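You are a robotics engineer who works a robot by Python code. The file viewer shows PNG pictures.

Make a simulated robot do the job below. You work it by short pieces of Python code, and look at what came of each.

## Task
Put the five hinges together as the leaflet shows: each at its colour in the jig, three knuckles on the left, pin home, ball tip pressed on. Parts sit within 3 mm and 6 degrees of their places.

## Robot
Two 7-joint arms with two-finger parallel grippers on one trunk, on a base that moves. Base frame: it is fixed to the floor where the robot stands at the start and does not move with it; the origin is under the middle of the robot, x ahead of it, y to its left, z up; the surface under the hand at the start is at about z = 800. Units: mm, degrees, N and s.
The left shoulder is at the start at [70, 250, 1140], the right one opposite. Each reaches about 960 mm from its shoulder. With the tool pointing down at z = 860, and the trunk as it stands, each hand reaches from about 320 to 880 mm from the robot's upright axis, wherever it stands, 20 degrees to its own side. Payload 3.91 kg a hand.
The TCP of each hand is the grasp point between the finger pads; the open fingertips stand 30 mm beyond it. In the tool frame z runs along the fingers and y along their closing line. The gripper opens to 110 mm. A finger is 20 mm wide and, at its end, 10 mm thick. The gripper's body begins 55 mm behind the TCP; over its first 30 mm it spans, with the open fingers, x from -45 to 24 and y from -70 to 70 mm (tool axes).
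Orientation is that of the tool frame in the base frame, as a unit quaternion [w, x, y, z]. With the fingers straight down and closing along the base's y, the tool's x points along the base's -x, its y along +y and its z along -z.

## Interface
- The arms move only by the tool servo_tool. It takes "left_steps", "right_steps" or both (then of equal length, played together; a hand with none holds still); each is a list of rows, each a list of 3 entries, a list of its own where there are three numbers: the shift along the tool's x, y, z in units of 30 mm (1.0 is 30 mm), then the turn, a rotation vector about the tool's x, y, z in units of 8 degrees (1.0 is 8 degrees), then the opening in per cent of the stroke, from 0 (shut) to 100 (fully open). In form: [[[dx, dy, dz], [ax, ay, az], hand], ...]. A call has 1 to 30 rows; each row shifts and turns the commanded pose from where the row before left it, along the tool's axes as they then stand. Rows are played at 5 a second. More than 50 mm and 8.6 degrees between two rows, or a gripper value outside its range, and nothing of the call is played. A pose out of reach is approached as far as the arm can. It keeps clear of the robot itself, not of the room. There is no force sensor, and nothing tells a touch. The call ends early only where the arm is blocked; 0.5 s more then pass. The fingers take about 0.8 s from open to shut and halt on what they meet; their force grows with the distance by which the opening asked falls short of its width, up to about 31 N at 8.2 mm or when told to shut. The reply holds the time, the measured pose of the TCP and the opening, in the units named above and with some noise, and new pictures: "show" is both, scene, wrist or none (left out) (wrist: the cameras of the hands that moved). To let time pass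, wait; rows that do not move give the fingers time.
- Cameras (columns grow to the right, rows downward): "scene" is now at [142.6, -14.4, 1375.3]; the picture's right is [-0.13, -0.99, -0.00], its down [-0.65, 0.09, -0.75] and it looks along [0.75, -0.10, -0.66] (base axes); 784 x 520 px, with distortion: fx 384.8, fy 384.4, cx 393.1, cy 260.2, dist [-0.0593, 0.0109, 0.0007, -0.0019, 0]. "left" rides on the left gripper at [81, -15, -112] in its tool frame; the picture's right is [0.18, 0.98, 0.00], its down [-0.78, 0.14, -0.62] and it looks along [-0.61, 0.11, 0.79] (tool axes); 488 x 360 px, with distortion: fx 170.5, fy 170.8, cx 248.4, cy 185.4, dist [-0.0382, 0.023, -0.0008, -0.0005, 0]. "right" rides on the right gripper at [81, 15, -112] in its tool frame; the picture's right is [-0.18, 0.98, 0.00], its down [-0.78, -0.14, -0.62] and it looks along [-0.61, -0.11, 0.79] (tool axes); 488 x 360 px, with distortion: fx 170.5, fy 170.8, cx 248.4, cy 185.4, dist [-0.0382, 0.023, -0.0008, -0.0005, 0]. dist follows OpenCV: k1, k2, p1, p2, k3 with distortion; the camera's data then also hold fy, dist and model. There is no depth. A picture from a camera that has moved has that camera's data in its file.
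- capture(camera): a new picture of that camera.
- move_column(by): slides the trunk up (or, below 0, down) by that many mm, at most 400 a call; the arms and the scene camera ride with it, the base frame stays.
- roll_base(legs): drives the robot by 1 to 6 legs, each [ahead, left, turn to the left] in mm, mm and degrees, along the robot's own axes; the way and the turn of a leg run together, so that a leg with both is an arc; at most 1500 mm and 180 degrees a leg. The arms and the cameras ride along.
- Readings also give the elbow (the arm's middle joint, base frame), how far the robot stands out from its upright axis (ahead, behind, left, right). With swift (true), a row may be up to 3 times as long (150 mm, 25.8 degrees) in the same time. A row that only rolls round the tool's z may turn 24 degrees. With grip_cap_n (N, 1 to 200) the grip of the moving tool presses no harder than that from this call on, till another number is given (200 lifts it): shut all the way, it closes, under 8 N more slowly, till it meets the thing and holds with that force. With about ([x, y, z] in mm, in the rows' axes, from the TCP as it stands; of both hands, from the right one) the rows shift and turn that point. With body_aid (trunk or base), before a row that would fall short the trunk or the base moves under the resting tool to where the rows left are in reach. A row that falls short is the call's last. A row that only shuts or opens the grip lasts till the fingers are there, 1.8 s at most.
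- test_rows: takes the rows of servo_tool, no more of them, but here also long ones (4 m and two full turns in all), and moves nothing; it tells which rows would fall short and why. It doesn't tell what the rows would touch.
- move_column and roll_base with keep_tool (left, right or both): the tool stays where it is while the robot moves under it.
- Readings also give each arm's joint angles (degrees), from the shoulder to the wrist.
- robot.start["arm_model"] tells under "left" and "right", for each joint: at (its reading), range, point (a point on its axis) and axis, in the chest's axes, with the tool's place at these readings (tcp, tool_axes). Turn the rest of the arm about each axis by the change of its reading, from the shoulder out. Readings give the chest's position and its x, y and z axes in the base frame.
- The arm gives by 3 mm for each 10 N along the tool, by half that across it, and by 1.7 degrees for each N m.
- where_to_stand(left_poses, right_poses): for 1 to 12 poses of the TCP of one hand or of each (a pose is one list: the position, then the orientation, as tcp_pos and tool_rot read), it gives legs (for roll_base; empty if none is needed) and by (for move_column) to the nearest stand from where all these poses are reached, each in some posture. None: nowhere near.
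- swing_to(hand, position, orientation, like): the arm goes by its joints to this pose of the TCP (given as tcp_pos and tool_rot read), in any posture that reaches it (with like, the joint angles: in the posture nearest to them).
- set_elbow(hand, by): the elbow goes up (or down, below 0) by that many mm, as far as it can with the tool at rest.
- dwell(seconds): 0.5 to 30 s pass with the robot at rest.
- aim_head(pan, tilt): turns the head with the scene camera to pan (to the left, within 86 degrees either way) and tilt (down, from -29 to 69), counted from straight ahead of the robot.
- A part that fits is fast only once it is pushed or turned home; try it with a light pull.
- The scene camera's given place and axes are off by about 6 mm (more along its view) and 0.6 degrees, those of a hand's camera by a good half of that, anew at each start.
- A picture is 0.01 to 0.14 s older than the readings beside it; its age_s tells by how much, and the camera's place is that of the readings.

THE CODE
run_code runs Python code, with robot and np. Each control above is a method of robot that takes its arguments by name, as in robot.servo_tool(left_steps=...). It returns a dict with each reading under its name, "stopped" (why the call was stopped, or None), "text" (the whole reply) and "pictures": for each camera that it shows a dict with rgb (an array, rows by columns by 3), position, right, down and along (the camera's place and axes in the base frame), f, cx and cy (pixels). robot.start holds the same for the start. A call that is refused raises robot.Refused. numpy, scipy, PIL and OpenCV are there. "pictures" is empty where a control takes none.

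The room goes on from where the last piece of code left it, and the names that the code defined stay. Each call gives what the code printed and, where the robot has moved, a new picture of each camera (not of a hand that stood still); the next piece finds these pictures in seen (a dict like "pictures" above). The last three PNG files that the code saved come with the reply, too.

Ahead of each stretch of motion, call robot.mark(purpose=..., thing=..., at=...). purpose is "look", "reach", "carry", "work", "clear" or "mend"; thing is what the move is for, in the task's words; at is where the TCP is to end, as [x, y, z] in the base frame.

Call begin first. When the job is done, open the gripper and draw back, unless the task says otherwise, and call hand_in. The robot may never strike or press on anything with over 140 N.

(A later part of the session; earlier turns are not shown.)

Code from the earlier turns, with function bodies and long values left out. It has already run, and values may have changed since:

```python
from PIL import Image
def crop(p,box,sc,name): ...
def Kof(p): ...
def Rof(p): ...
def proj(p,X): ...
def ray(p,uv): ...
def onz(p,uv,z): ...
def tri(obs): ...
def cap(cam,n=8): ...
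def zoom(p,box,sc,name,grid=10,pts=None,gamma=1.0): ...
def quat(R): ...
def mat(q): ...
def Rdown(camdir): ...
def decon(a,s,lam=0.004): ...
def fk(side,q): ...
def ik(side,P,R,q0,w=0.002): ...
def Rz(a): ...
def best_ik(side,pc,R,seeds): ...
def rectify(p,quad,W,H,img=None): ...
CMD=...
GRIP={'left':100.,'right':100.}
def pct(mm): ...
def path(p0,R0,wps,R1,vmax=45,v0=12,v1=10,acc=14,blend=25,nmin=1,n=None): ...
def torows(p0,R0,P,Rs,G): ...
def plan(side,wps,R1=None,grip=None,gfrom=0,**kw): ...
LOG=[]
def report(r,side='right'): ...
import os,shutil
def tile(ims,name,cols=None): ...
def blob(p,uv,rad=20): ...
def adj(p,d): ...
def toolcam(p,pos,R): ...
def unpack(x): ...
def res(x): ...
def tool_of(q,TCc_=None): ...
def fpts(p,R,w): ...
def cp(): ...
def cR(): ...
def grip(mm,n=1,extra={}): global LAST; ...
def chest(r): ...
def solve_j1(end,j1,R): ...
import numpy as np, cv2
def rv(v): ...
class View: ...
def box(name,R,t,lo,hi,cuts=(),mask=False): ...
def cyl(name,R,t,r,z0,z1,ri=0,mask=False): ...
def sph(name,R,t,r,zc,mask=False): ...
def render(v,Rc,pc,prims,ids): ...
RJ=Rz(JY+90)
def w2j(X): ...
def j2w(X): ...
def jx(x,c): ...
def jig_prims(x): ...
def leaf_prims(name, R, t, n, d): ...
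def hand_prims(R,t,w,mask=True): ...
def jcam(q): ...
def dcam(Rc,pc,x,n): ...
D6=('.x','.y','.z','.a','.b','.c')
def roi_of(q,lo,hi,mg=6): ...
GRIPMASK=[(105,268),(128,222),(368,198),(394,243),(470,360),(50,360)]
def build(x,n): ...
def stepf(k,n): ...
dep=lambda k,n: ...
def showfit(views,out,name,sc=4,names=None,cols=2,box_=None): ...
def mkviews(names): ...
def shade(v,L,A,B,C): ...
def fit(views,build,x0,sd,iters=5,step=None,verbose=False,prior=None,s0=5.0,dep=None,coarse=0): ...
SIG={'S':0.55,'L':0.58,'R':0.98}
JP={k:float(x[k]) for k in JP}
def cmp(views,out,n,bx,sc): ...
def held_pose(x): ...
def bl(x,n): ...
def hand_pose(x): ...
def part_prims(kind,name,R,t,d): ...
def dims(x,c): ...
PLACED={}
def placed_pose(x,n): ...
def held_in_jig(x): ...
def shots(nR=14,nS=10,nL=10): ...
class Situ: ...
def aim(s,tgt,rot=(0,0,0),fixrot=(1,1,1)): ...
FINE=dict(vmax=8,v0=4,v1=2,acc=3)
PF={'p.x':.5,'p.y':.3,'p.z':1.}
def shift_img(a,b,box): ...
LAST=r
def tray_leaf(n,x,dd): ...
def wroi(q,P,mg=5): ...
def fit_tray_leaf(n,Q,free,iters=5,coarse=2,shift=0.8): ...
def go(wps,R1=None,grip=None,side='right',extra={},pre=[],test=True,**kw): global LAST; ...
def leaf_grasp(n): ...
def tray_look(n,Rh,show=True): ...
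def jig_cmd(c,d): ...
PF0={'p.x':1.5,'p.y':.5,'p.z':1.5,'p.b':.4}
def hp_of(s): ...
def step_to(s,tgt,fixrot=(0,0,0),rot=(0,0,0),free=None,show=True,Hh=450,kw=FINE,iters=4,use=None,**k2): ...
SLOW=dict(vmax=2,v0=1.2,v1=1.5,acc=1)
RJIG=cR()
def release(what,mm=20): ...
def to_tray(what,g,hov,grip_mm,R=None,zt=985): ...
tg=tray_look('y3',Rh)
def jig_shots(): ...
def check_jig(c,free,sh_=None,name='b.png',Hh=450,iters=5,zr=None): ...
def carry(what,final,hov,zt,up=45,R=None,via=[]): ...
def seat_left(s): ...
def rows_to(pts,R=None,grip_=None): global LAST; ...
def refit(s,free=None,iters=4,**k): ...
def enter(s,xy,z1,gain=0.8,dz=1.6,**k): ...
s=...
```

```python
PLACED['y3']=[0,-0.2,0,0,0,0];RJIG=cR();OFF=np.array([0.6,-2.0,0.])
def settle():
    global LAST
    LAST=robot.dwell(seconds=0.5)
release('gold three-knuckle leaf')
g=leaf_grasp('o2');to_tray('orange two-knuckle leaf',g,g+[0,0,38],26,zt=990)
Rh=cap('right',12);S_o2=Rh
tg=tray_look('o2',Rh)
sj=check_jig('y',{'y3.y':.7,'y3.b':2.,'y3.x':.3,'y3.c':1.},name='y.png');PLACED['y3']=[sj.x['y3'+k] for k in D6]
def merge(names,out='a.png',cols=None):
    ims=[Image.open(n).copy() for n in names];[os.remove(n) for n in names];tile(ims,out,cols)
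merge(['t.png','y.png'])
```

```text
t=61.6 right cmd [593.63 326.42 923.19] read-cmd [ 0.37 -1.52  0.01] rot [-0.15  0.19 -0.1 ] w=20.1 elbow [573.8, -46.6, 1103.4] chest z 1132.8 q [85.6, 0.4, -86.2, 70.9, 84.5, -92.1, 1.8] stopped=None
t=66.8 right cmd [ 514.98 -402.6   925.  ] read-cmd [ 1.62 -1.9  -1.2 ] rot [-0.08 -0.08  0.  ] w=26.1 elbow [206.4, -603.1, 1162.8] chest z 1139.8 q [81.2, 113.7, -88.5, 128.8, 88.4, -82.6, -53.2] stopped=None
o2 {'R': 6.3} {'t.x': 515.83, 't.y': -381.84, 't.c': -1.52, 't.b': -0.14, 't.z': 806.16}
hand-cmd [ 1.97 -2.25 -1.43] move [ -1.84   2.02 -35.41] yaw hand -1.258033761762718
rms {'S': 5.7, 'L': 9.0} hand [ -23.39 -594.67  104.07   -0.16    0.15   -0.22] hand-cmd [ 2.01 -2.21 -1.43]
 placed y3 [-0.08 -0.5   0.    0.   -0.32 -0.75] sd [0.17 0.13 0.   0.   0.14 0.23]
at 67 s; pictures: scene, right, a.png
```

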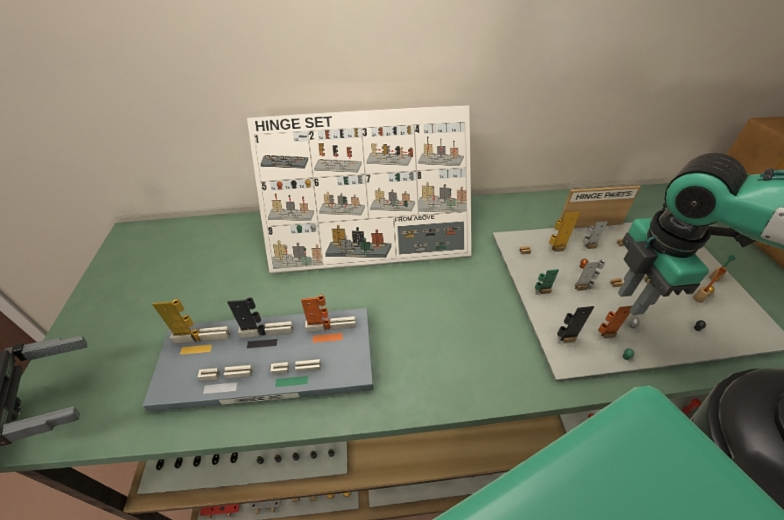

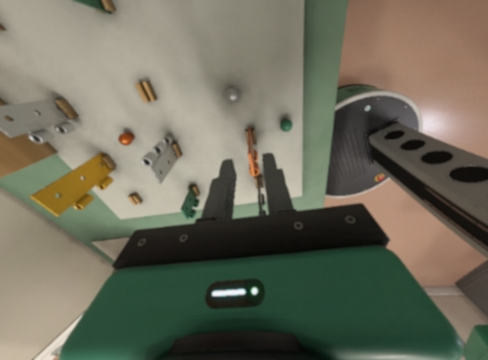

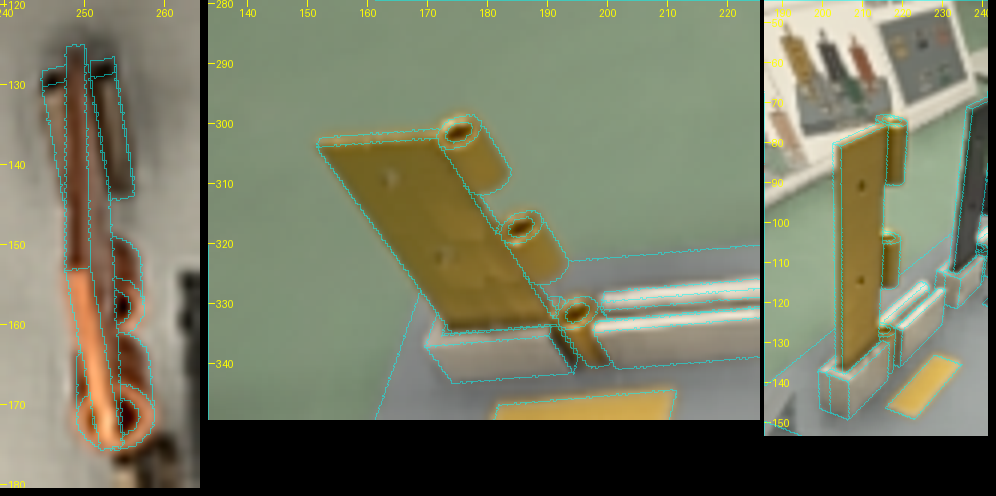

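```python
go([tg],vmax=14,v0=8,v1=4,acc=5)
grip(0)
carry('orange two-knuckle leaf',jig_cmd('o',[0,-21,82]),jig_cmd('o',[0,-35,82+21]),1020,up=70)
settle()
s=Situ(shots(),'o','o2',[-21,-0.3,82.5,0.15,0,0.1]).run(PF0,iters=5,coarse=2);s.show(Hh=650)
```

```text
t=68.1 right cmd [ 513.14 -400.58  889.59] read-cmd [ 1.06 -1.02  0.21] rot [-0. -0.  0.] w=26.1 elbow [212.0, -599.8, 1167.1] chest z 1139.8 q [78.6, 112.7, -92.9, 128.6, 84.8, -76.7, -52.0] stopped=None
t=68.7 right cmd [ 513.14 -400.58  889.59] read-cmd [ 1.06 -0.82  0.31] rot [-0. -0.  0.] w=1.7 elbow [212.0, -599.8, 1167.1] chest z 1139.8 q [78.6, 112.7, -92.9, 128.7, 84.8, -76.8, -52.0] stopped=None
t=73.3 right cmd [588.88  50.8  922.5 ] read-cmd [ 0.42  1.1  -0.3 ] rot [-0.15  0.03 -0.1 ] w=1.7 elbow [584.0, -319.5, 1084.8] chest z 1141.3 q [79.1, 40.1, -81.3, 113.9, 82.9, -94.9, 4.4] stopped=None
rms {'R': 2.9, 'S': 5.5, 'L': 9.6} hand [  38.9  -138.64  101.08   -0.1     0.18   -0.43] hand-cmd [-1.37 -0.84 -1.92]
 held in tool [-19.99  -0.89  82.64   0.15   0.14   0.1 ]  -> from axis [ -0.98 -14.18  18.36] rot [-0.24  0.03 -0.53]
at 74 s; pictures: scene, right, a.png
```

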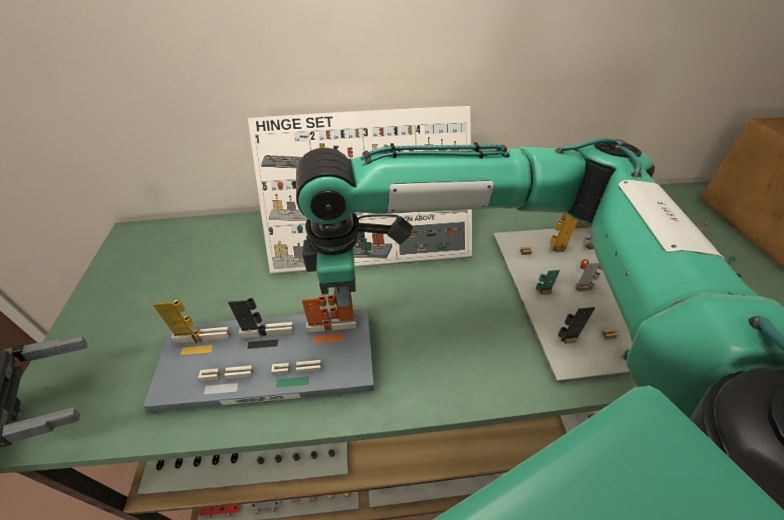

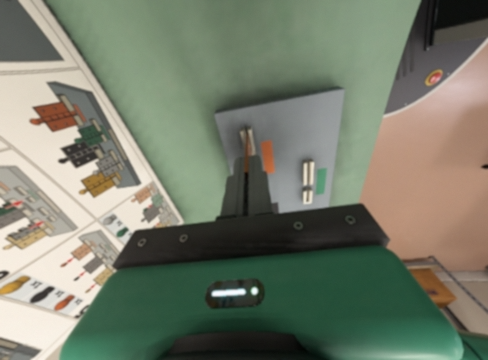

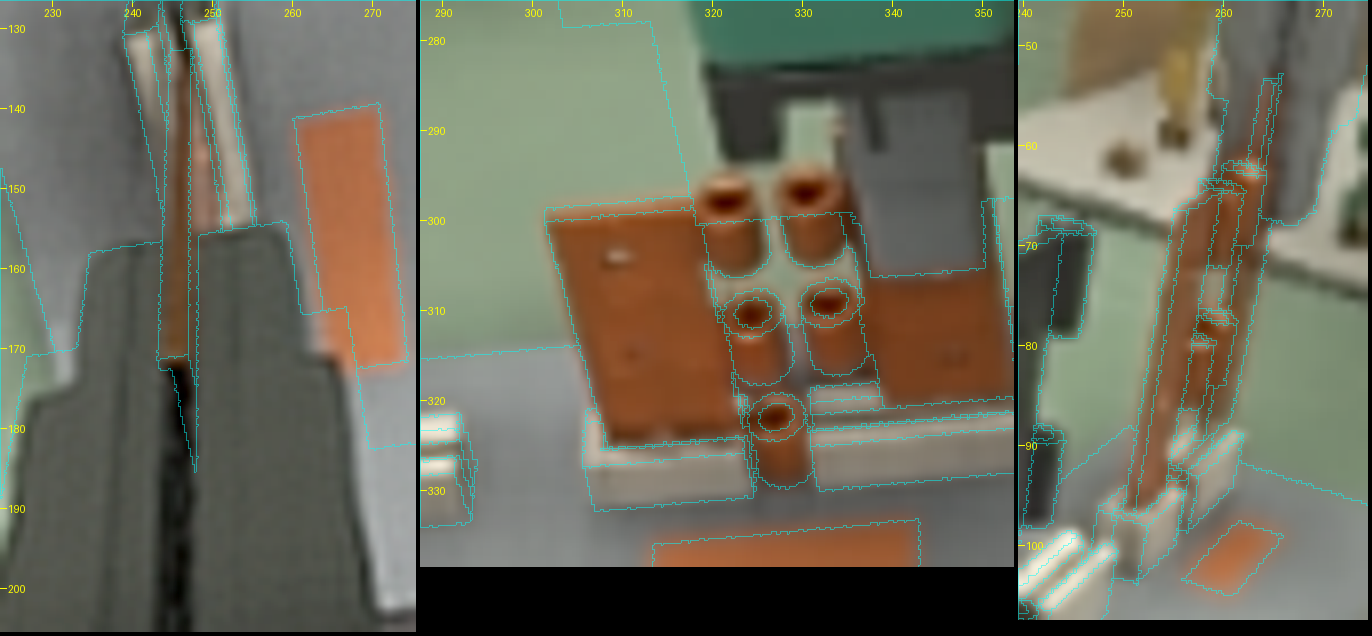

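```python
def hand_prims(R,t,w,mask=True):
    P=[box('body',R,t,[-26,-55,-170],[26,55,-54],mask=True),box('body',R,t,[-46,-32,-110],[-20,32,-62],mask=True)]
    for s in(1,-1):
        for th,z1,xw in((10,30,10),(15,8,10),(19,-18,10.5)):
            ys=sorted([s*w/2,s*(w/2+th)]);P.append(box('fing%d'%s,R,t,[-xw,ys[0],-56],[xw,ys[1],z1],mask=mask))
    return P
_src_init=Situ.__init__
def _init(s,sh,c,held=None,hp=None,use='RSL',zt=None,span=75,extra={}):
    _src_init(s,sh,c,held,hp,use,zt,span,extra)
    if 'R' in use:
        yh=s.t0[1];r_=roi_of(s.q['R'],[-62,max(yh-95,-178),0],[76,min(yh+70,178),15],4);r_=(min(max(r_[0],165),225),max(min(r_[1],100),30),max(min(r_[2],345),268),min(max(r_[3],185),206))
        s.views['R']=View(sh['R'],r_,SIG['R'],ss=4,maskpolys=[GRIPMASK])
Situ.__init__=_init
s=step_to(s,[0.1,-13.5,JP['ho']+1.3],fixrot=(0.7,0.5,0.8),show=False)
if abs(s.err[0])<0.9:
    s=enter(s,[0,-13.5],JP['ho']-5)
s.show(Hh=500)
```

```text
t=74.5 right cmd [590.09  51.21 919.74] read-cmd [ 0.91 -0.91 -1.24] rot [0.16 0.04 0.04] w=1.7 elbow [580.5, -322.4, 1080.9] chest z 1141.3 q [78.7, 40.4, -81.3, 113.7, 82.5, -94.4, 3.3] stopped=None
rms {'R': 3.5, 'S': 5.9, 'L': 9.3} hand [  41.73 -139.21   97.58    0.35    0.31    0.17] hand-cmd [ 0.26 -1.84 -2.66]
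 held in tool [-20.06  -0.68  82.27   0.15   0.14   0.1 ]  -> from axis [  1.25 -14.02  15.38] rot [0.21 0.16 0.07]
at 75 s; pictures: scene, right, a.png
```

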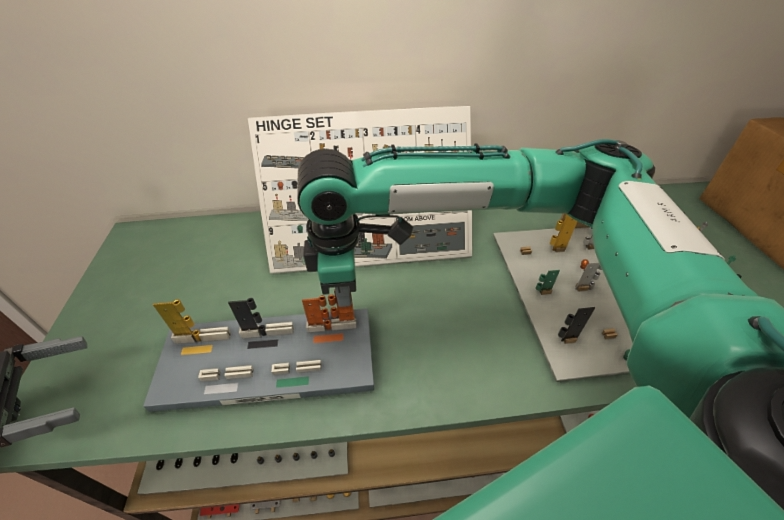

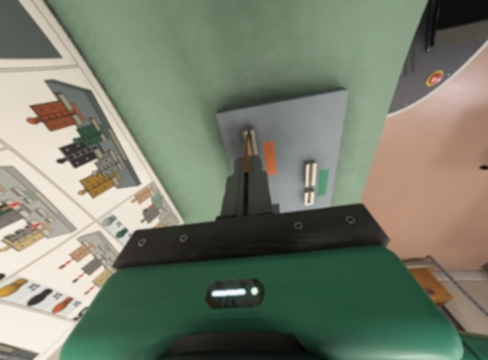

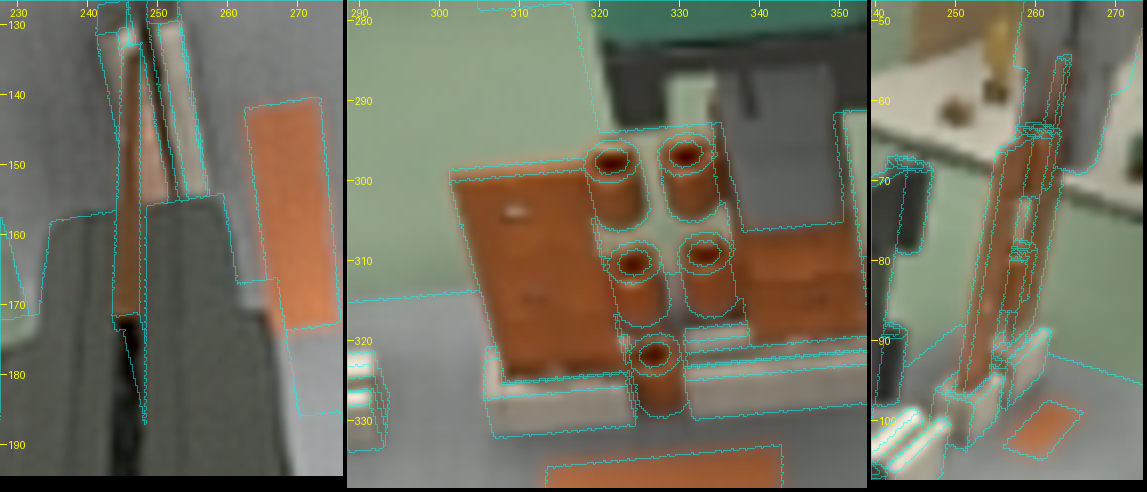

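```python
s=enter(s,[0,-13.6],JP['ho']-5,gain=0.8)
s.show(Hh=500)
```

```text
t=75.8 right cmd [589.1   51.56 913.71] read-cmd [0.2  0.14 0.09] rot [0.16 0.04 0.04] w=1.7 elbow [584.0, -318.7, 1080.2] chest z 1141.3 q [78.3, 40.3, -81.5, 113.7, 82.0, -94.0, 3.4] stopped=None
rms {'R': 3.5, 'S': 5.5, 'L': 9.3} hand [  40.68 -138.4    93.34    0.34    0.31    0.24] hand-cmd [ 0.2  -1.37 -0.88]
 held in tool [-19.98  -0.85  82.33   0.15   0.14   0.1 ]  -> from axis [  0.34 -13.31  11.08] rot [0.2  0.16 0.14]
at 76 s; pictures: scene, right, a.png
```

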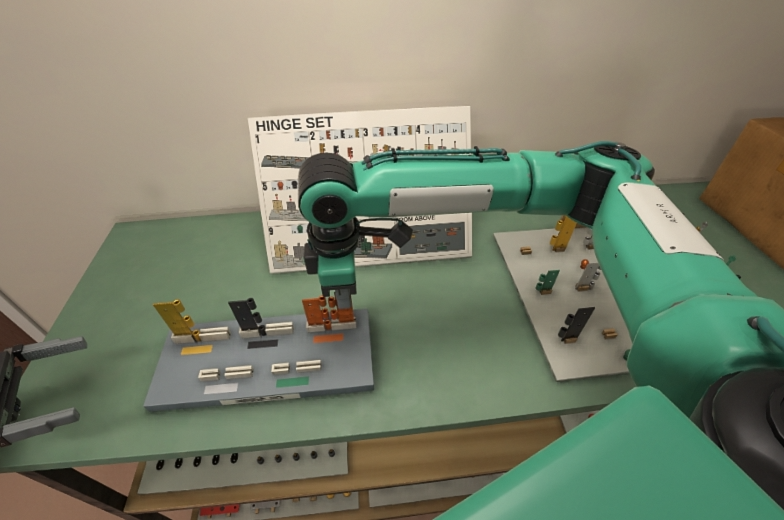

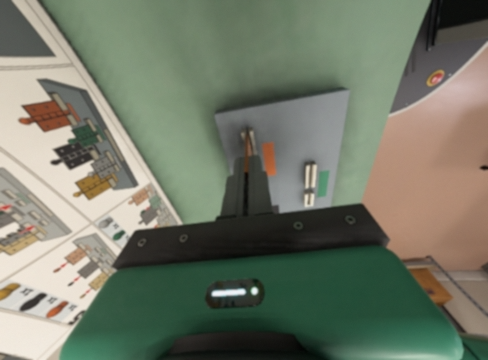

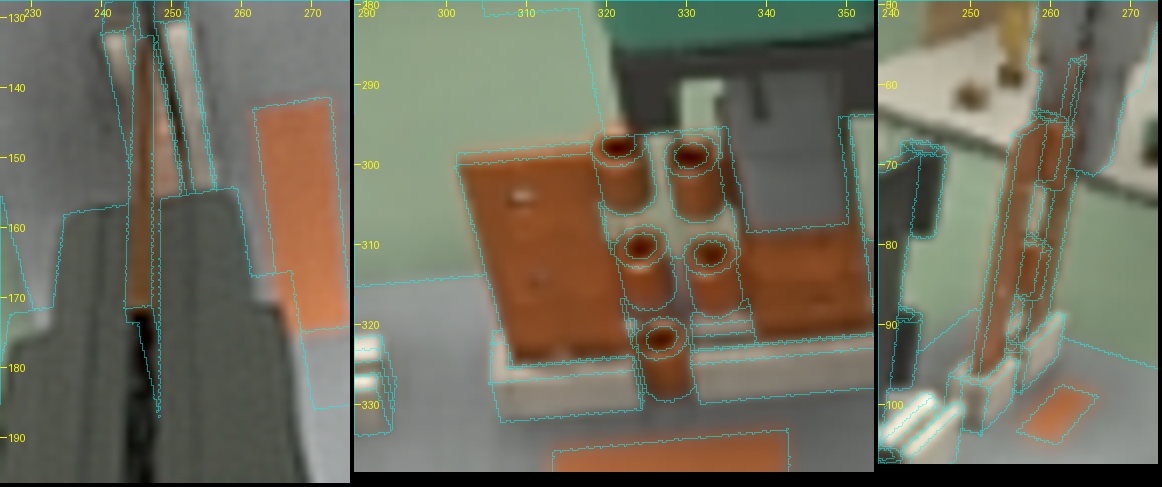

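```python
s=step_to(s,[0.1,-13.3,6.5],kw=SLOW,show=False)
if s.err[2]<8:
    s=step_to(s,[0.0,-13.0,-1.2],kw=dict(vmax=3,v0=2,v1=1.5,acc=1),show=False)
s.show(Hh=500)
```

```text
t=76.7 right cmd [588.86  51.57 909.13] read-cmd [ 0.94 -1.07  1.37] rot [0.08 0.29 0.12] w=1.7 elbow [583.1, -321.5, 1080.3] chest z 1141.3 q [77.9, 40.3, -81.7, 113.4, 81.7, -93.7, 3.2] stopped=None
rms {'R': 3.5, 'S': 5.6, 'L': 9.3} hand [  40.67 -138.56   89.41    0.26    0.28    0.16] hand-cmd [ 0.43 -1.53 -0.23]
 held in tool [-19.88  -0.79  82.23   0.15   0.14   0.1 ]  -> from axis [  0.34 -13.68   7.21] rot [0.12 0.13 0.06]
t=77.9 right cmd [588.53  52.25 900.72] read-cmd [ 0.37 -0.65  2.08] rot [-0.25 -0.2  -0.04] w=1.7 elbow [583.0, -318.2, 1075.0] chest z 1141.4 q [77.3, 40.1, -82.2, 113.5, 80.7, -93.5, 3.5] stopped=None
rms {'R': 3.2, 'S': 5.8, 'L': 9.2} hand [  39.89 -138.17   81.84    0.07    0.03    0.19] hand-cmd [-0.01 -1.81  0.61]
 held in tool [-19.81  -0.89  82.28   0.15   0.14   0.1 ]  -> from axis [ -0.   -13.63  -0.47] rot [-0.07 -0.12  0.09]
at 78 s; pictures: scene, right, a.png
```

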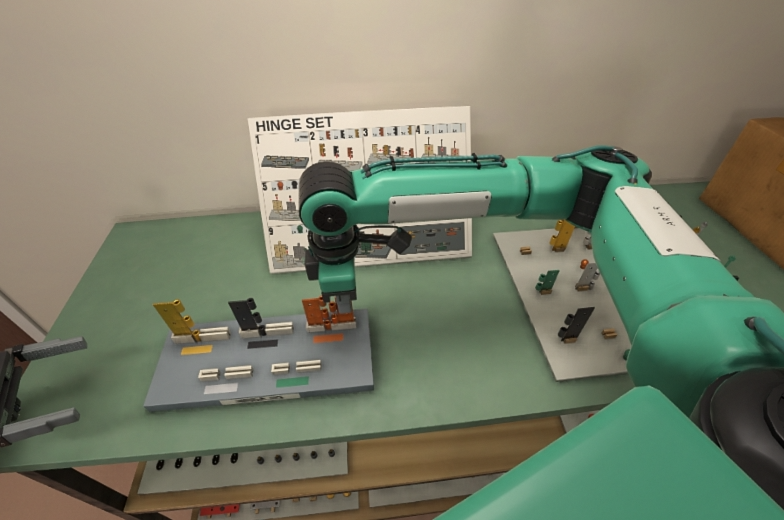

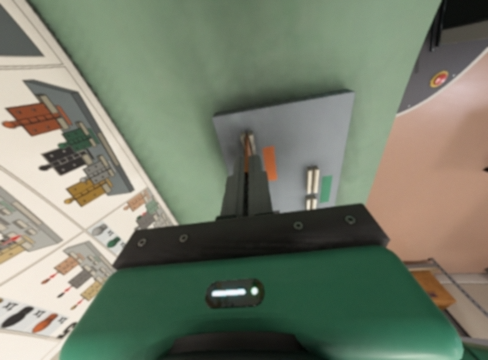

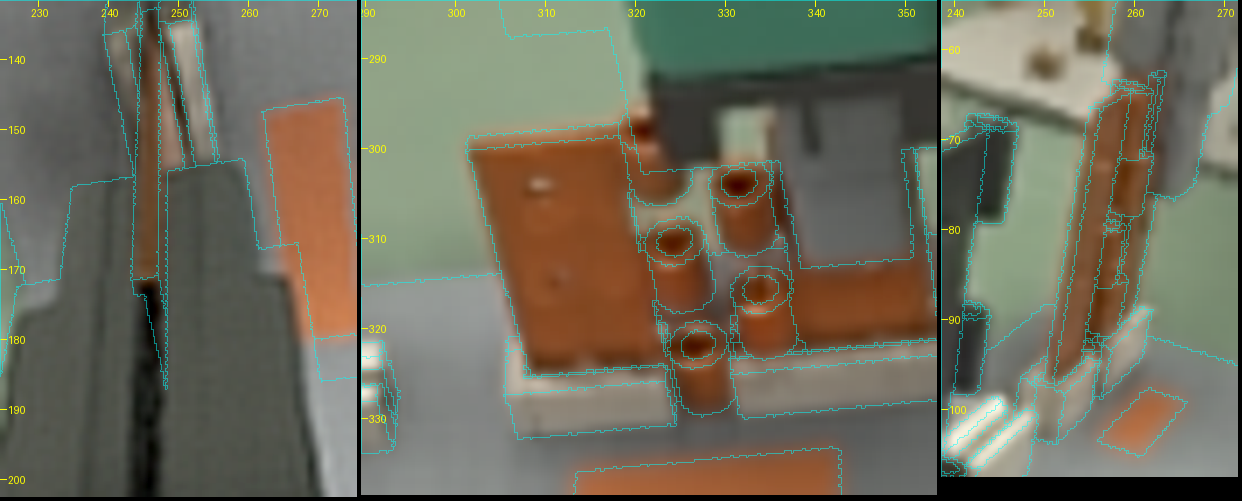

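```python
robot.mark(purpose='work',thing='orange two-knuckle leaf',at=(cp()+[0,13.7,0]).round(1).tolist())
s=step_to(s,[0.05,-3,s.err[2]],kw=dict(vmax=3,v0=2,v1=2,acc=1),free={**PF,'o3.y':.5,'o3.b':.5,'o3.a':.5},Hh=600)
```

```text
t=79.2 right cmd [588.77  62.87 900.72] read-cmd [ 0.33 -2.37  2.08] rot [-0.49  0.05 -0.04] w=1.7 elbow [587.5, -308.9, 1078.8] chest z 1140.5 q [78.4, 38.5, -83.2, 112.3, 81.2, -93.3, 4.1] stopped=None
rms {'R': 3.4, 'S': 5.2, 'L': 8.8} hand [  40.06 -129.01   81.98   -0.07    0.07    0.14] hand-cmd [ 0.11 -3.28  0.76]
 held in tool [-20.09  -0.94  82.61   0.15   0.14   0.1 ]  -> from axis [ 0.19 -4.4  -0.7 ] rot [-0.21 -0.08  0.04]
 placed o3 [ 0.02 -0.02  0.    0.14  0.04  0.27] sd [0.   0.29 0.   0.29 0.29 0.  ]
at 79 s; pictures: scene, right, a.png
```

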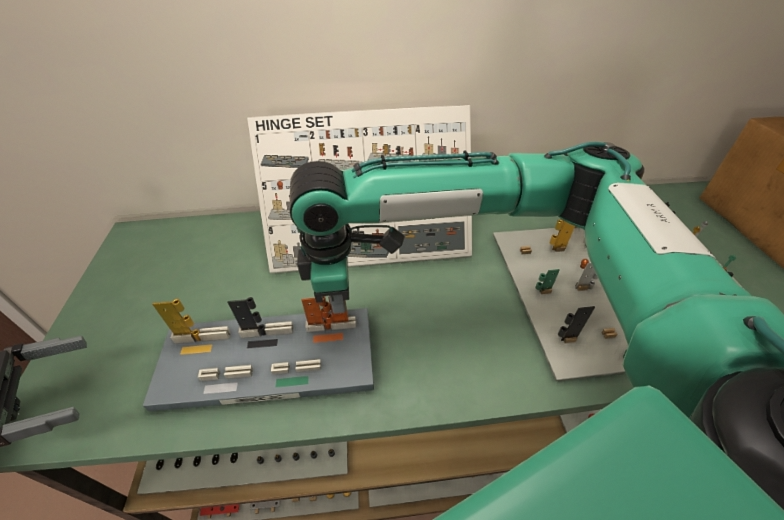

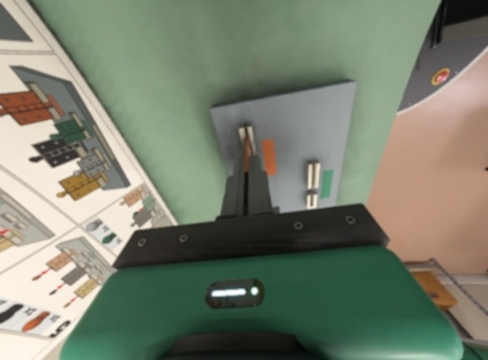

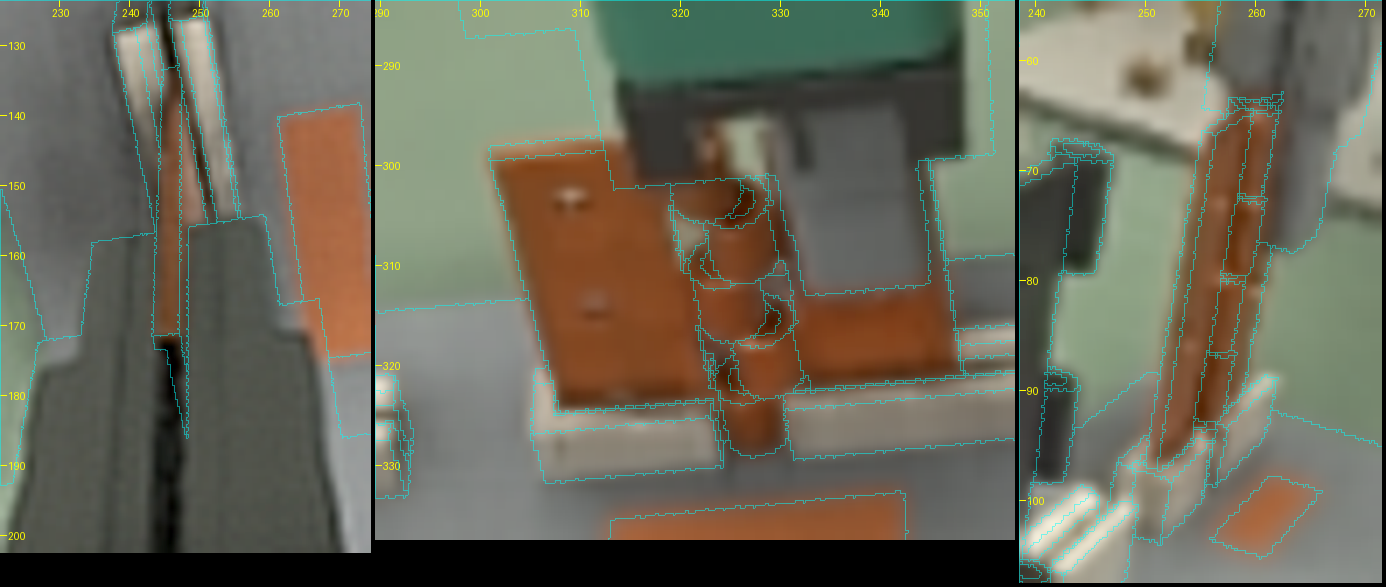

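```python
s.x['p.x']=-19.95;s.x['p.z']=82.35
go([cp()+RJ@[-0.1,3.2,0.7]],vmax=2,v0=2,v1=1.5,acc=1,nmin=2)
s=refit(s,{'p.x':.2,'p.y':.3,'p.z':.3,'o3.y':.5,'o3.b':.5,'o3.a':.5});s.show(Hh=600,overlay='both',names='S')
```

```text
t=80.0 right cmd [588.73  66.07 901.42] read-cmd [ 1.87 -0.87  0.58] rot [-0.41 -0.03 -0.04] w=1.7 elbow [586.1, -307.5, 1078.1] chest z 1140.4 q [78.4, 38.0, -83.1, 111.9, 81.2, -93.2, 4.2] stopped=None
rms {'R': 3.6, 'S': 5.0, 'L': 8.8} hand [  40.27 -124.76   82.26    0.02    0.08    0.14] hand-cmd [ 0.43 -2.23  0.34]
 held in tool [-20.04  -1.38  82.36   0.15   0.14   0.1 ]  -> from axis [ 0.83 -0.05 -0.14] rot [-0.12 -0.07  0.04]
 placed o3 [ 0.02 -0.06  0.    0.2   0.1   0.27] sd [0.   0.27 0.   0.29 0.35 0.  ]
at 80 s; pictures: scene, right, a.png
```

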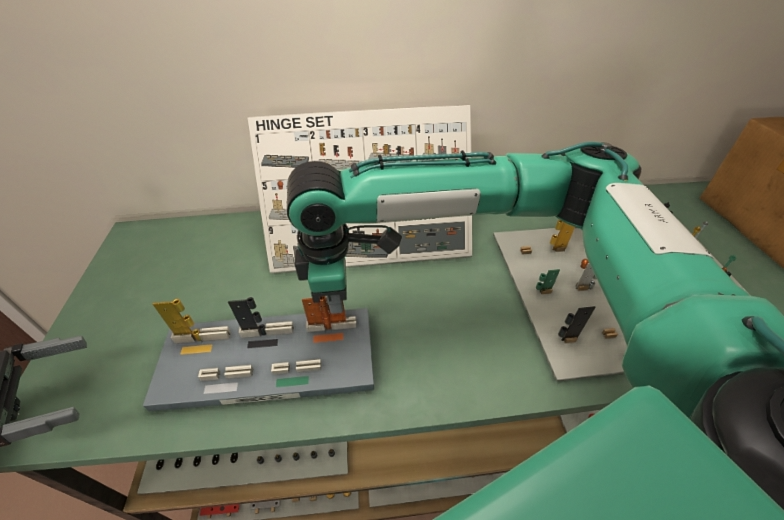

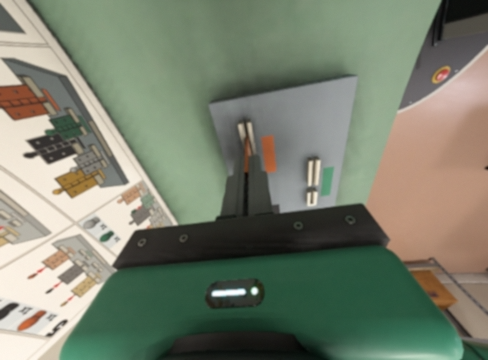

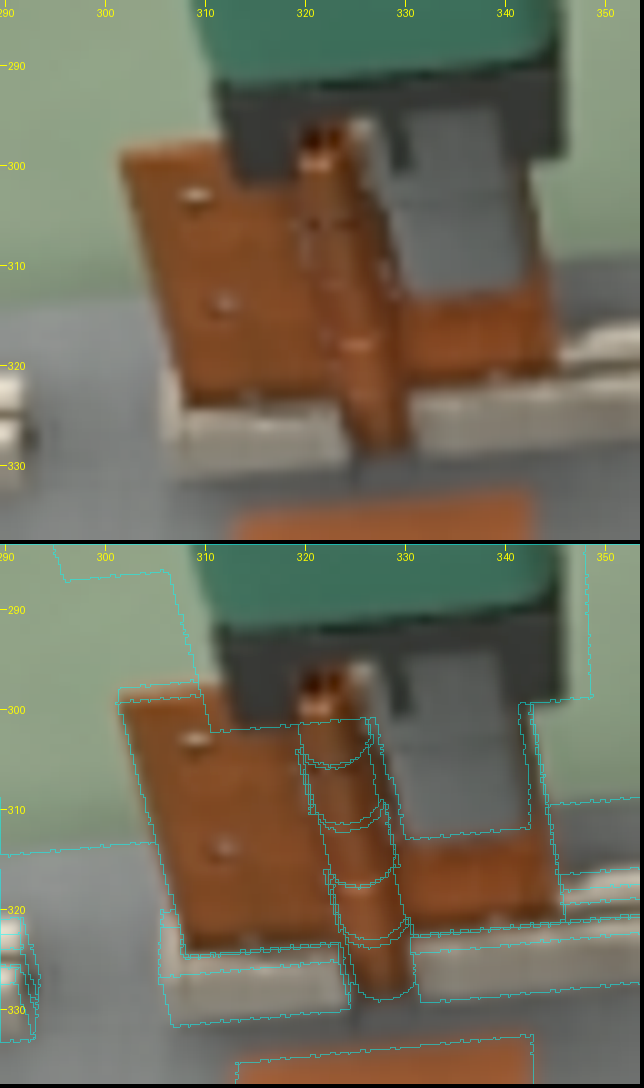

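```python
PLACED['o2']=[0.1,-0.05,0,0,0,0];PLACED['o3']=[0,0,0,0,0.1,0.2];RJIG=cR();OFF=np.array([0.3,-1.8,-0.3])
release('orange two-knuckle leaf')
g=leaf_grasp('k2');to_tray('black two-knuckle leaf',g,g+[0,0,38],26,zt=975)
Rh=cap('right',12);S_k2=Rh
tg=tray_look('k2',Rh)
sj=check_jig('o',{'o3.y':.5,'o3.b':1.,'o2.y':1.,'o2.b':1.},name='y.png')
merge(['t.png','y.png'])
```

```text
t=80.7 right cmd [588.73  66.07 901.42] read-cmd [-0.73 -0.87  0.38] rot [-0.    0.05  0.04] w=19.8 elbow [586.1, -307.5, 1078.1] chest z 1140.4 q [78.3, 38.0, -83.1, 112.1, 81.0, -92.9, 4.3] stopped=None
t=84.6 right cmd [ 516.77 -327.12  935.  ] read-cmd [ 1.13  1.02 -0.2 ] rot [-0.17 -0.32  0.  ] w=26.0 elbow [264.0, -595.5, 1166.1] chest z 1139.5 q [75.6, 105.4, -80.6, 135.0, 89.1, -84.0, -38.5] stopped=None
k2 {'R': 5.7} {'t.x': 518.12, 't.y': -304.53, 't.c': -2.58, 't.b': -0.27, 't.z': 805.62}
hand-cmd [1.16 0.19 0.45] move [ -1.13   1.44 -37.83] yaw hand -1.2638382931599494
rms {'S': 5.2, 'L': 9.5} hand [ -23.83 -516.75  115.95   -0.09   -0.19   -0.23] hand-cmd [1.16 0.21 0.45]
 placed o3 [ 0.   -0.15  0.    0.   -0.2   0.2 ] sd [0.   0.18 0.   0.   0.16 0.  ]
 placed o2 [ 0.1   0.23  0.    0.   -0.02  0.  ] sd [0.   0.23 0.   0.   0.24 0.  ]
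at 85 s; pictures: scene, right, a.png
```

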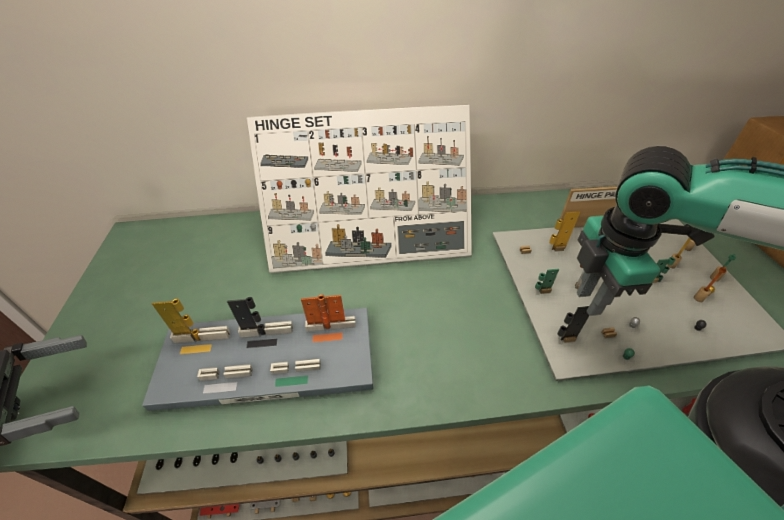

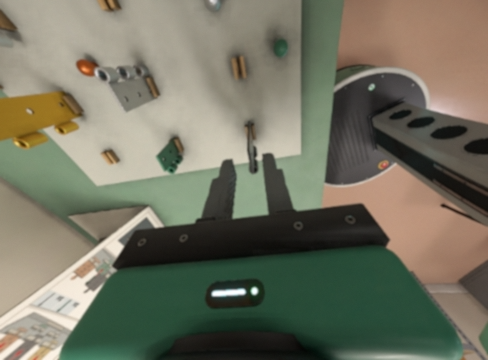

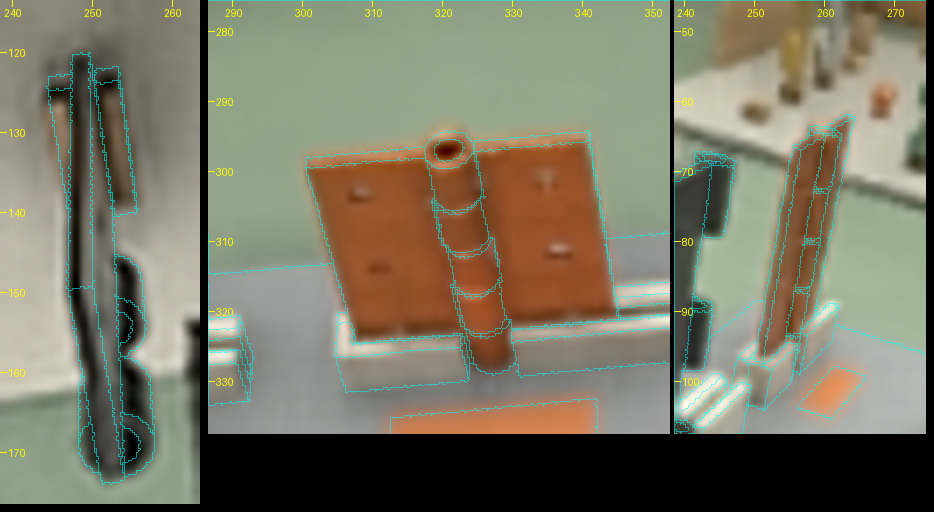

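```python
PLACED['o2']=[0.05,0.1,0,0,0,0];PLACED['o3']=[0,-0.1,0,0,-0.05,0.2]
go([tg],vmax=14,v0=8,v1=4,acc=5)
grip(0)
carry('black two-knuckle leaf',jig_cmd('k',[0,-21,92]),jig_cmd('k',[0,-35,92+22]),1030,up=45)
settle()
s=Situ(shots(),'k','k2',[-21,-0.6,92.5,0.15,0,0.1]).run({**PF0,'p.y':.2},iters=5,coarse=2);s.show(Hh=550)
```

```text
t=86.0 right cmd [ 515.64 -325.68  897.17] read-cmd [ 0.96 -0.62 -0.97] rot [-0.08 -0.08  0.17] w=26.0 elbow [271.2, -595.1, 1162.1] chest z 1138.1 q [73.9, 104.3, -86.0, 134.5, 84.3, -78.8, -37.6] stopped=None
t=86.6 right cmd [ 515.64 -325.68  897.17] read-cmd [0.96 0.68 0.43] rot [-0.08  0.08  0.17] w=1.6 elbow [271.2, -595.1, 1162.1] chest z 1138.2 q [73.7, 104.3, -86.1, 134.4, 84.3, -78.8, -37.6] stopped=None
t=91.4 right cmd [591.17 160.4  933.8 ] read-cmd [ 1.93 -0.6  -1.5 ] rot [-0.24  0.13 -0.2 ] w=1.6 elbow [605.7, -211.5, 1103.2] chest z 1139.3 q [83.9, 24.6, -84.6, 100.4, 84.9, -93.8, 6.5] stopped=None
rms {'R': 3.5, 'S': 4.6, 'L': 7.6} hand [ 41.66 -30.77 112.29   0.14   0.17   0.05] hand-cmd [ 1.09 -2.59 -2.01]
 held in tool [-21.08  -0.48  90.67   0.15  -0.2    0.1 ]  -> from axis [  1.21 -14.22  21.75] rot [ 0.34  0.02 -0.05]
at 92 s; pictures: scene, right, a.png
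```

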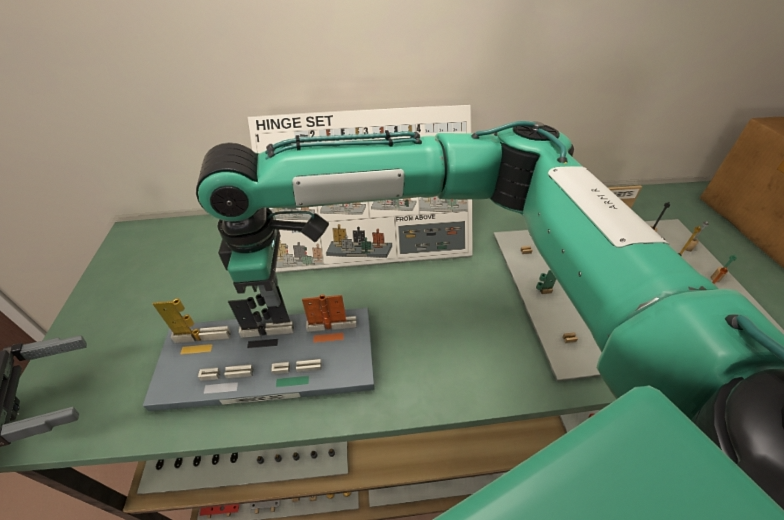

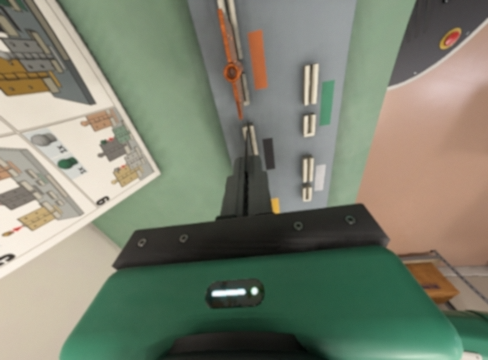

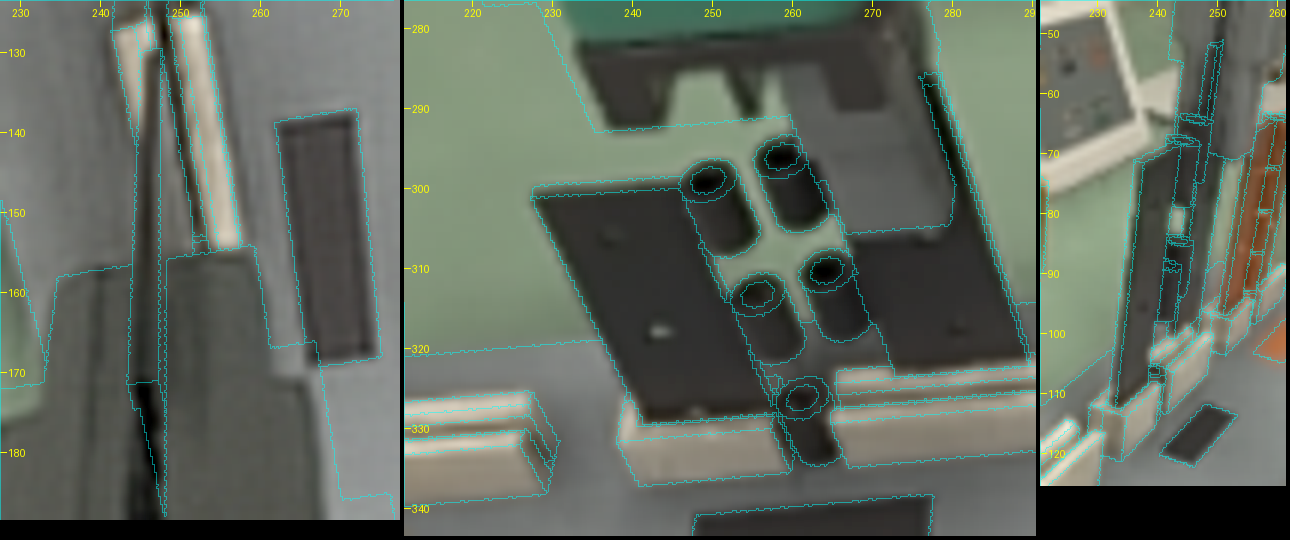

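```python
PF={'p.x':.4,'p.y':.12,'p.z':.6}
def seat_right(s):
    h=JP['h'+s.c];c=s.c
    s=step_to(s,[0.25*s.err[0],-13.6,h+1.5],fixrot=(0.7,0.5,0.7),show=False)
    if abs(s.err[0])>1.6: return s,False
    s=enter(s,[0,-13.6],h-6,gain=0.8)
    if s.err[2]>h-3.5: return s,False
    s=step_to(s,[0.,-13.4,-1.1],kw=dict(vmax=3,v0=2,v1=1.5,acc=1),show=False)
    return s,s.err[2]<0.2
def slide(s,what):
    c=s.c;robot.mark(purpose='work',thing=what,at=(cp()+[0,-s.err[1],0]).round(1).tolist())
    fr={**PF,c+'3.y':.4,c+'3.b':.4}
    a=cp();d=-s.err[1]-3.5
    rows_to([a+RJ@[0,d*t,z] for t,z in((.2,0),(.45,0),(.7,0.2),(.9,0.5),(1,0.6))])
    s=refit(s,fr)
    if s.err[1]<-6.5: return s,False
    go([cp()+RJ@[-0.4*s.err[0],PLACED[c+'3'][1]-s.err[1],0]],vmax=2,v0=2,v1=1.5,acc=1,nmin=2)
    return refit(s,fr),True
s,ok=seat_right(s)
if ok: s,ok=slide(s,'black two-knuckle leaf')
s.show(Hh=450,overlay='both')
```

```text
t=92.7 right cmd [590.27 161.42 930.02] read-cmd [ 1.53 -0.42 -1.22] rot [-0.    0.13 -0.24] w=1.6 elbow [604.6, -210.5, 1099.8] chest z 1139.3 q [83.6, 24.4, -84.8, 100.2, 84.6, -93.5, 6.6] stopped=None
rms {'R': 3.5, 'S': 4.6, 'L': 7.4} hand [ 40.72 -28.76 108.83   0.2    0.21   0.09] hand-cmd [ 1.06 -1.59 -1.69]
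 held in tool [-20.86  -0.5   90.44   0.15  -0.2    0.1 ]  -> from axis [  0.22 -12.35  18.53] rot [ 0.4   0.06 -0.01]
t=94.6 right cmd [590.08 160.42 921.87] read-cmd [ 0.82 -0.12 -1.27] rot [-0.    0.13 -0.24] w=1.6 elbow [603.7, -213.9, 1094.2] chest z 1139.3 q [82.9, 24.6, -85.1, 100.5, 83.8, -93.0, 6.5] stopped=None
rms {'R': 3.5, 'S': 4.5, 'L': 7.3} hand [ 40.48 -30.99 100.32   0.16   0.11   0.04] hand-cmd [ 0.99 -2.82 -2.05]
 held in tool [-21.02  -0.47  90.39   0.15  -0.2    0.1 ]  -> from axis [  0.12 -14.47  10.07] rot [ 0.36 -0.04 -0.06]
t=95.8 right cmd [589.98 161.49 910.7 ] read-cmd [ 1.02 -0.29  0.2 ] rot [-0.08  0.05 -0.24] w=1.6 elbow [605.6, -212.2, 1091.3] chest z 1139.3 q [82.1, 24.3, -85.6, 100.1, 82.9, -92.4, 6.5] stopped=None
rms {'R': 3.5, 'S': 4.5, 'L': 7.4} hand [ 40.69 -29.06  90.41   0.1    0.26   0.05] hand-cmd [ 1.33 -1.96 -0.79]
 held in tool [-21.02  -0.46  90.41   0.15  -0.2    0.1 ]  -> from axis [  0.08 -12.64   0.11] rot [ 0.3   0.11 -0.05]
t=97.3 right cmd [590.14 170.63 911.3 ] read-cmd [ 1.76  0.67 -2.3 ] rot [-0.    0.13 -0.24] w=1.6 elbow [608.0, -202.2, 1088.9] chest z 1139.3 q [82.1, 23.1, -85.6, 98.7, 82.9, -92.4, 6.4] stopped=None
rms {'R': 3.7, 'S': 4.4, 'L': 7.4} hand [ 40.52 -20.08  89.99   0.17   0.27   0.08] hand-cmd [ 1.15 -2.12 -1.81]
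 held in tool [-20.98  -0.45  90.35   0.15  -0.2    0.1 ]  -> from axis [-0.12 -3.59 -0.23] rot [ 0.37  0.12 -0.02]
 placed k3 [-0.19  0.05  0.    0.   -0.29 -1.46] sd [0.   0.17 0.   0.   0.18 0.  ]
t=98.1 right cmd [590.26 174.41 911.3 ] read-cmd [ 1.54 -0.31 -1.2 ] rot [-0.08  0.22 -0.24] w=1.6 elbow [606.7, -194.8, 1089.3] chest z 1139.3 q [82.1, 22.5, -85.6, 98.1, 82.9, -92.4, 6.3] stopped=None
rms {'R': 4.3, 'S': 4.2, 'L': 7.2} hand [ 40.13 -16.11  89.93  -0.09  -0.07   0.13] hand-cmd [ 0.71 -1.93 -1.87]
 held in tool [-21.1   -0.46  90.29   0.15  -0.2    0.1 ]  -> from axis [ 0.01  0.08 -0.32] rot [ 0.11 -0.22  0.03]
 placed k3 [-0.19  0.03  0.    0.   -0.25 -1.46] sd [0.   0.17 0.   0.   0.19 0.  ]
at 98 s; pictures: scene, right, a.png
```

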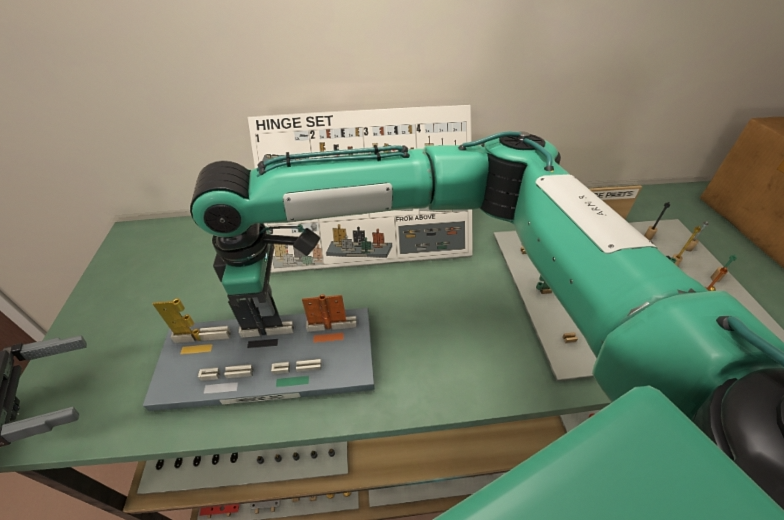

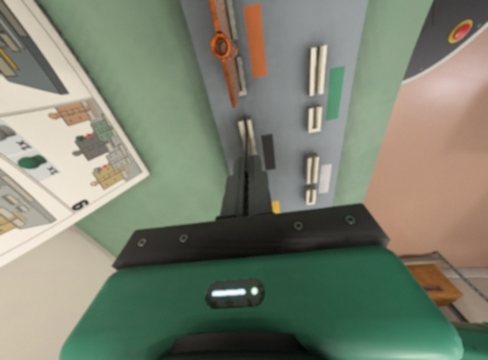

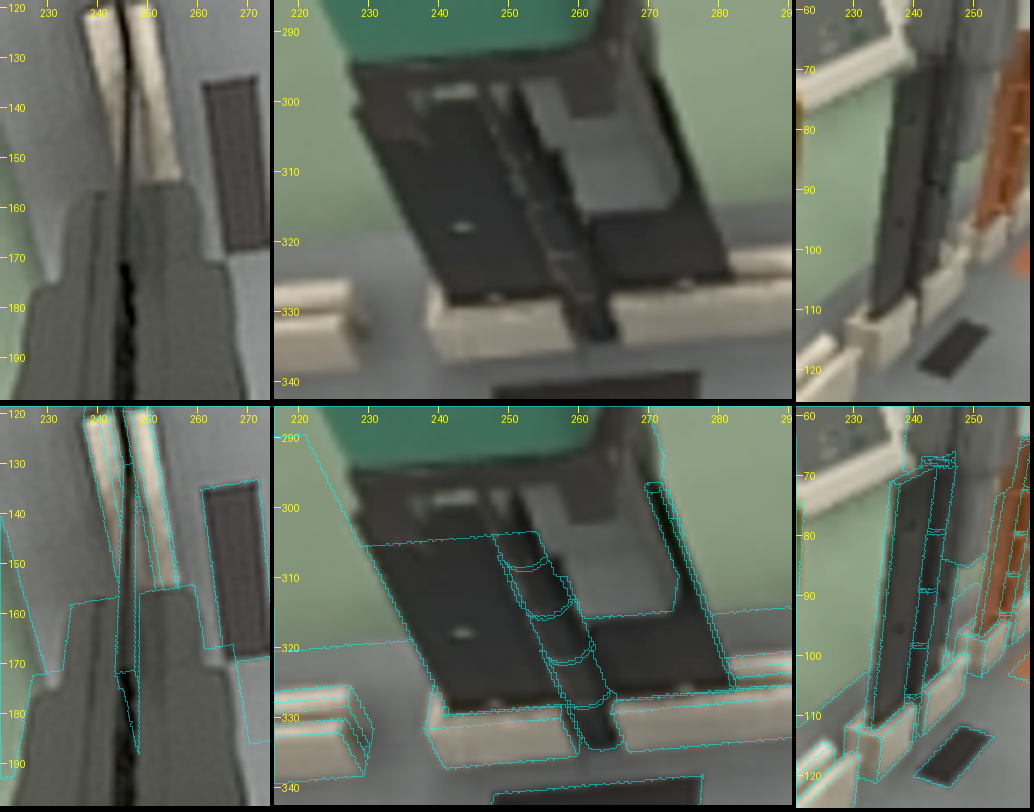

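```python
PLACED['k2']=[0,0.08,0,0,-0.1,0];PLACED['k3']=[-0.15,0.05,0,0,-0.25,-1];RJIG=cR();OFF=np.array([0.8,-2.0,-1.0]);shK=s.sh
HY=np.zeros(2);HM=0.55
_rep=report
def report(r,side='right'):
    global HY
    if side=='right' and LOG:
        prev=[l for l in LOG if l[1]=='right'][-1][2];HY=np.clip(HY+(CMD['right'][0]-prev)[:2],-HM,HM)
    _rep(r,side)
def comp(p):
    """allow for the arm's small overshoot where it reverses"""
    p=np.array(p,float);a=cp()
    for i in(0,1):
        D_=p[i]-a[i];room=HM-HY[i]*np.sign(D_);p[i]=a[i]+np.sign(D_)*(abs(D_)/2 if abs(D_)<2*room else abs(D_)-room)
    return p
def step_to(s,tgt,fixrot=(0,0,0),rot=(0,0,0),free=None,show=True,Hh=450,kw=FINE,iters=4,use=None,**k2):
    p,R=aim(s,tgt,rot=rot,fixrot=fixrot);go([comp(p)],R,nmin=2,**kw)
    s2=Situ(shots(),s.c,s.held,hp_of(s),use=use or ''.join(s.views),**k2).run(free or PF,iters=iters,coarse=1)
    if show: s2.show(Hh=Hh)
    return s2
def enter(s,xy,z1,gain=1,dz=1.6,**k):
    e=s.err[:2]+gain*(np.array(xy)-s.err[:2]);n=max(2,int(np.ceil((s.err[2]-z1)/dz)))
    zs=[s.err[2]-0.3]+list(np.linspace(s.err[2]-0.3,z1,n+1)[1:])
    rows_to([comp(aim(s,[e[0],e[1],z],fixrot=(0,0,0))[0]) for z in zs]);return refit(s,**k)
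release('black two-knuckle leaf')
g=leaf_grasp('y2');to_tray('gold two-knuckle leaf',g,g+[0,0,38],26,zt=985)
Rh=cap('right',12);S_y2=Rh
tg=tray_look('y2',Rh)
sj=check_jig('k',{'k3.y':.5,'k3.b':1.,'k2.y':1.,'k2.b':1.},name='y.png')
zoom(decon(shK['R']['f32'],1.,0.002),(200,15,250,80),7,'z.png')
merge(['t.png','y.png','z.png'])
```

```text
t=98.6 right cmd [590.26 174.41 911.3 ] read-cmd [ 0.44  0.49 -1.2 ] rot [-0.33  0.3  -0.24] w=20.2 elbow [602.5, -198.2, 1087.4] chest z 1139.3 q [82.1, 22.4, -85.6, 98.1, 82.9, -92.5, 6.4] stopped=None
t=103.2 right cmd [ 735.16 -404.5   945.  ] read-cmd [-0.36 -0.   -1.4 ] rot [-0.   -0.32 -0.24] w=25.8 elbow [389.6, -556.9, 1133.1] chest z 1140.2 q [76.5, 85.4, -76.0, 92.3, 88.8, -90.2, -61.6] stopped=None
y2 {'R': 6.3} {'t.x': 736.09, 't.y': -382.43, 't.c': -1.17, 't.b': -0.53, 't.z': 805.56}
hand-cmd [-0.66  0.18 -1.35] move [  0.35   0.91 -36.09] yaw hand -1.435765592289954
rms {'S': 4.8, 'L': 9.2} hand [ 194.1  -590.21  124.15    0.14   -0.09   -0.4 ] hand-cmd [-0.66  0.17 -1.35]
 placed k3 [-0.15 -0.01  0.    0.   -0.32 -1.  ] sd [0.   0.15 0.   0.   0.15 0.  ]
 placed k2 [ 0.    0.52  0.    0.   -0.05  0.  ] sd [0.   0.22 0.   0.   0.18 0.  ]
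at 103 s; pictures: scene, right, a.png
```

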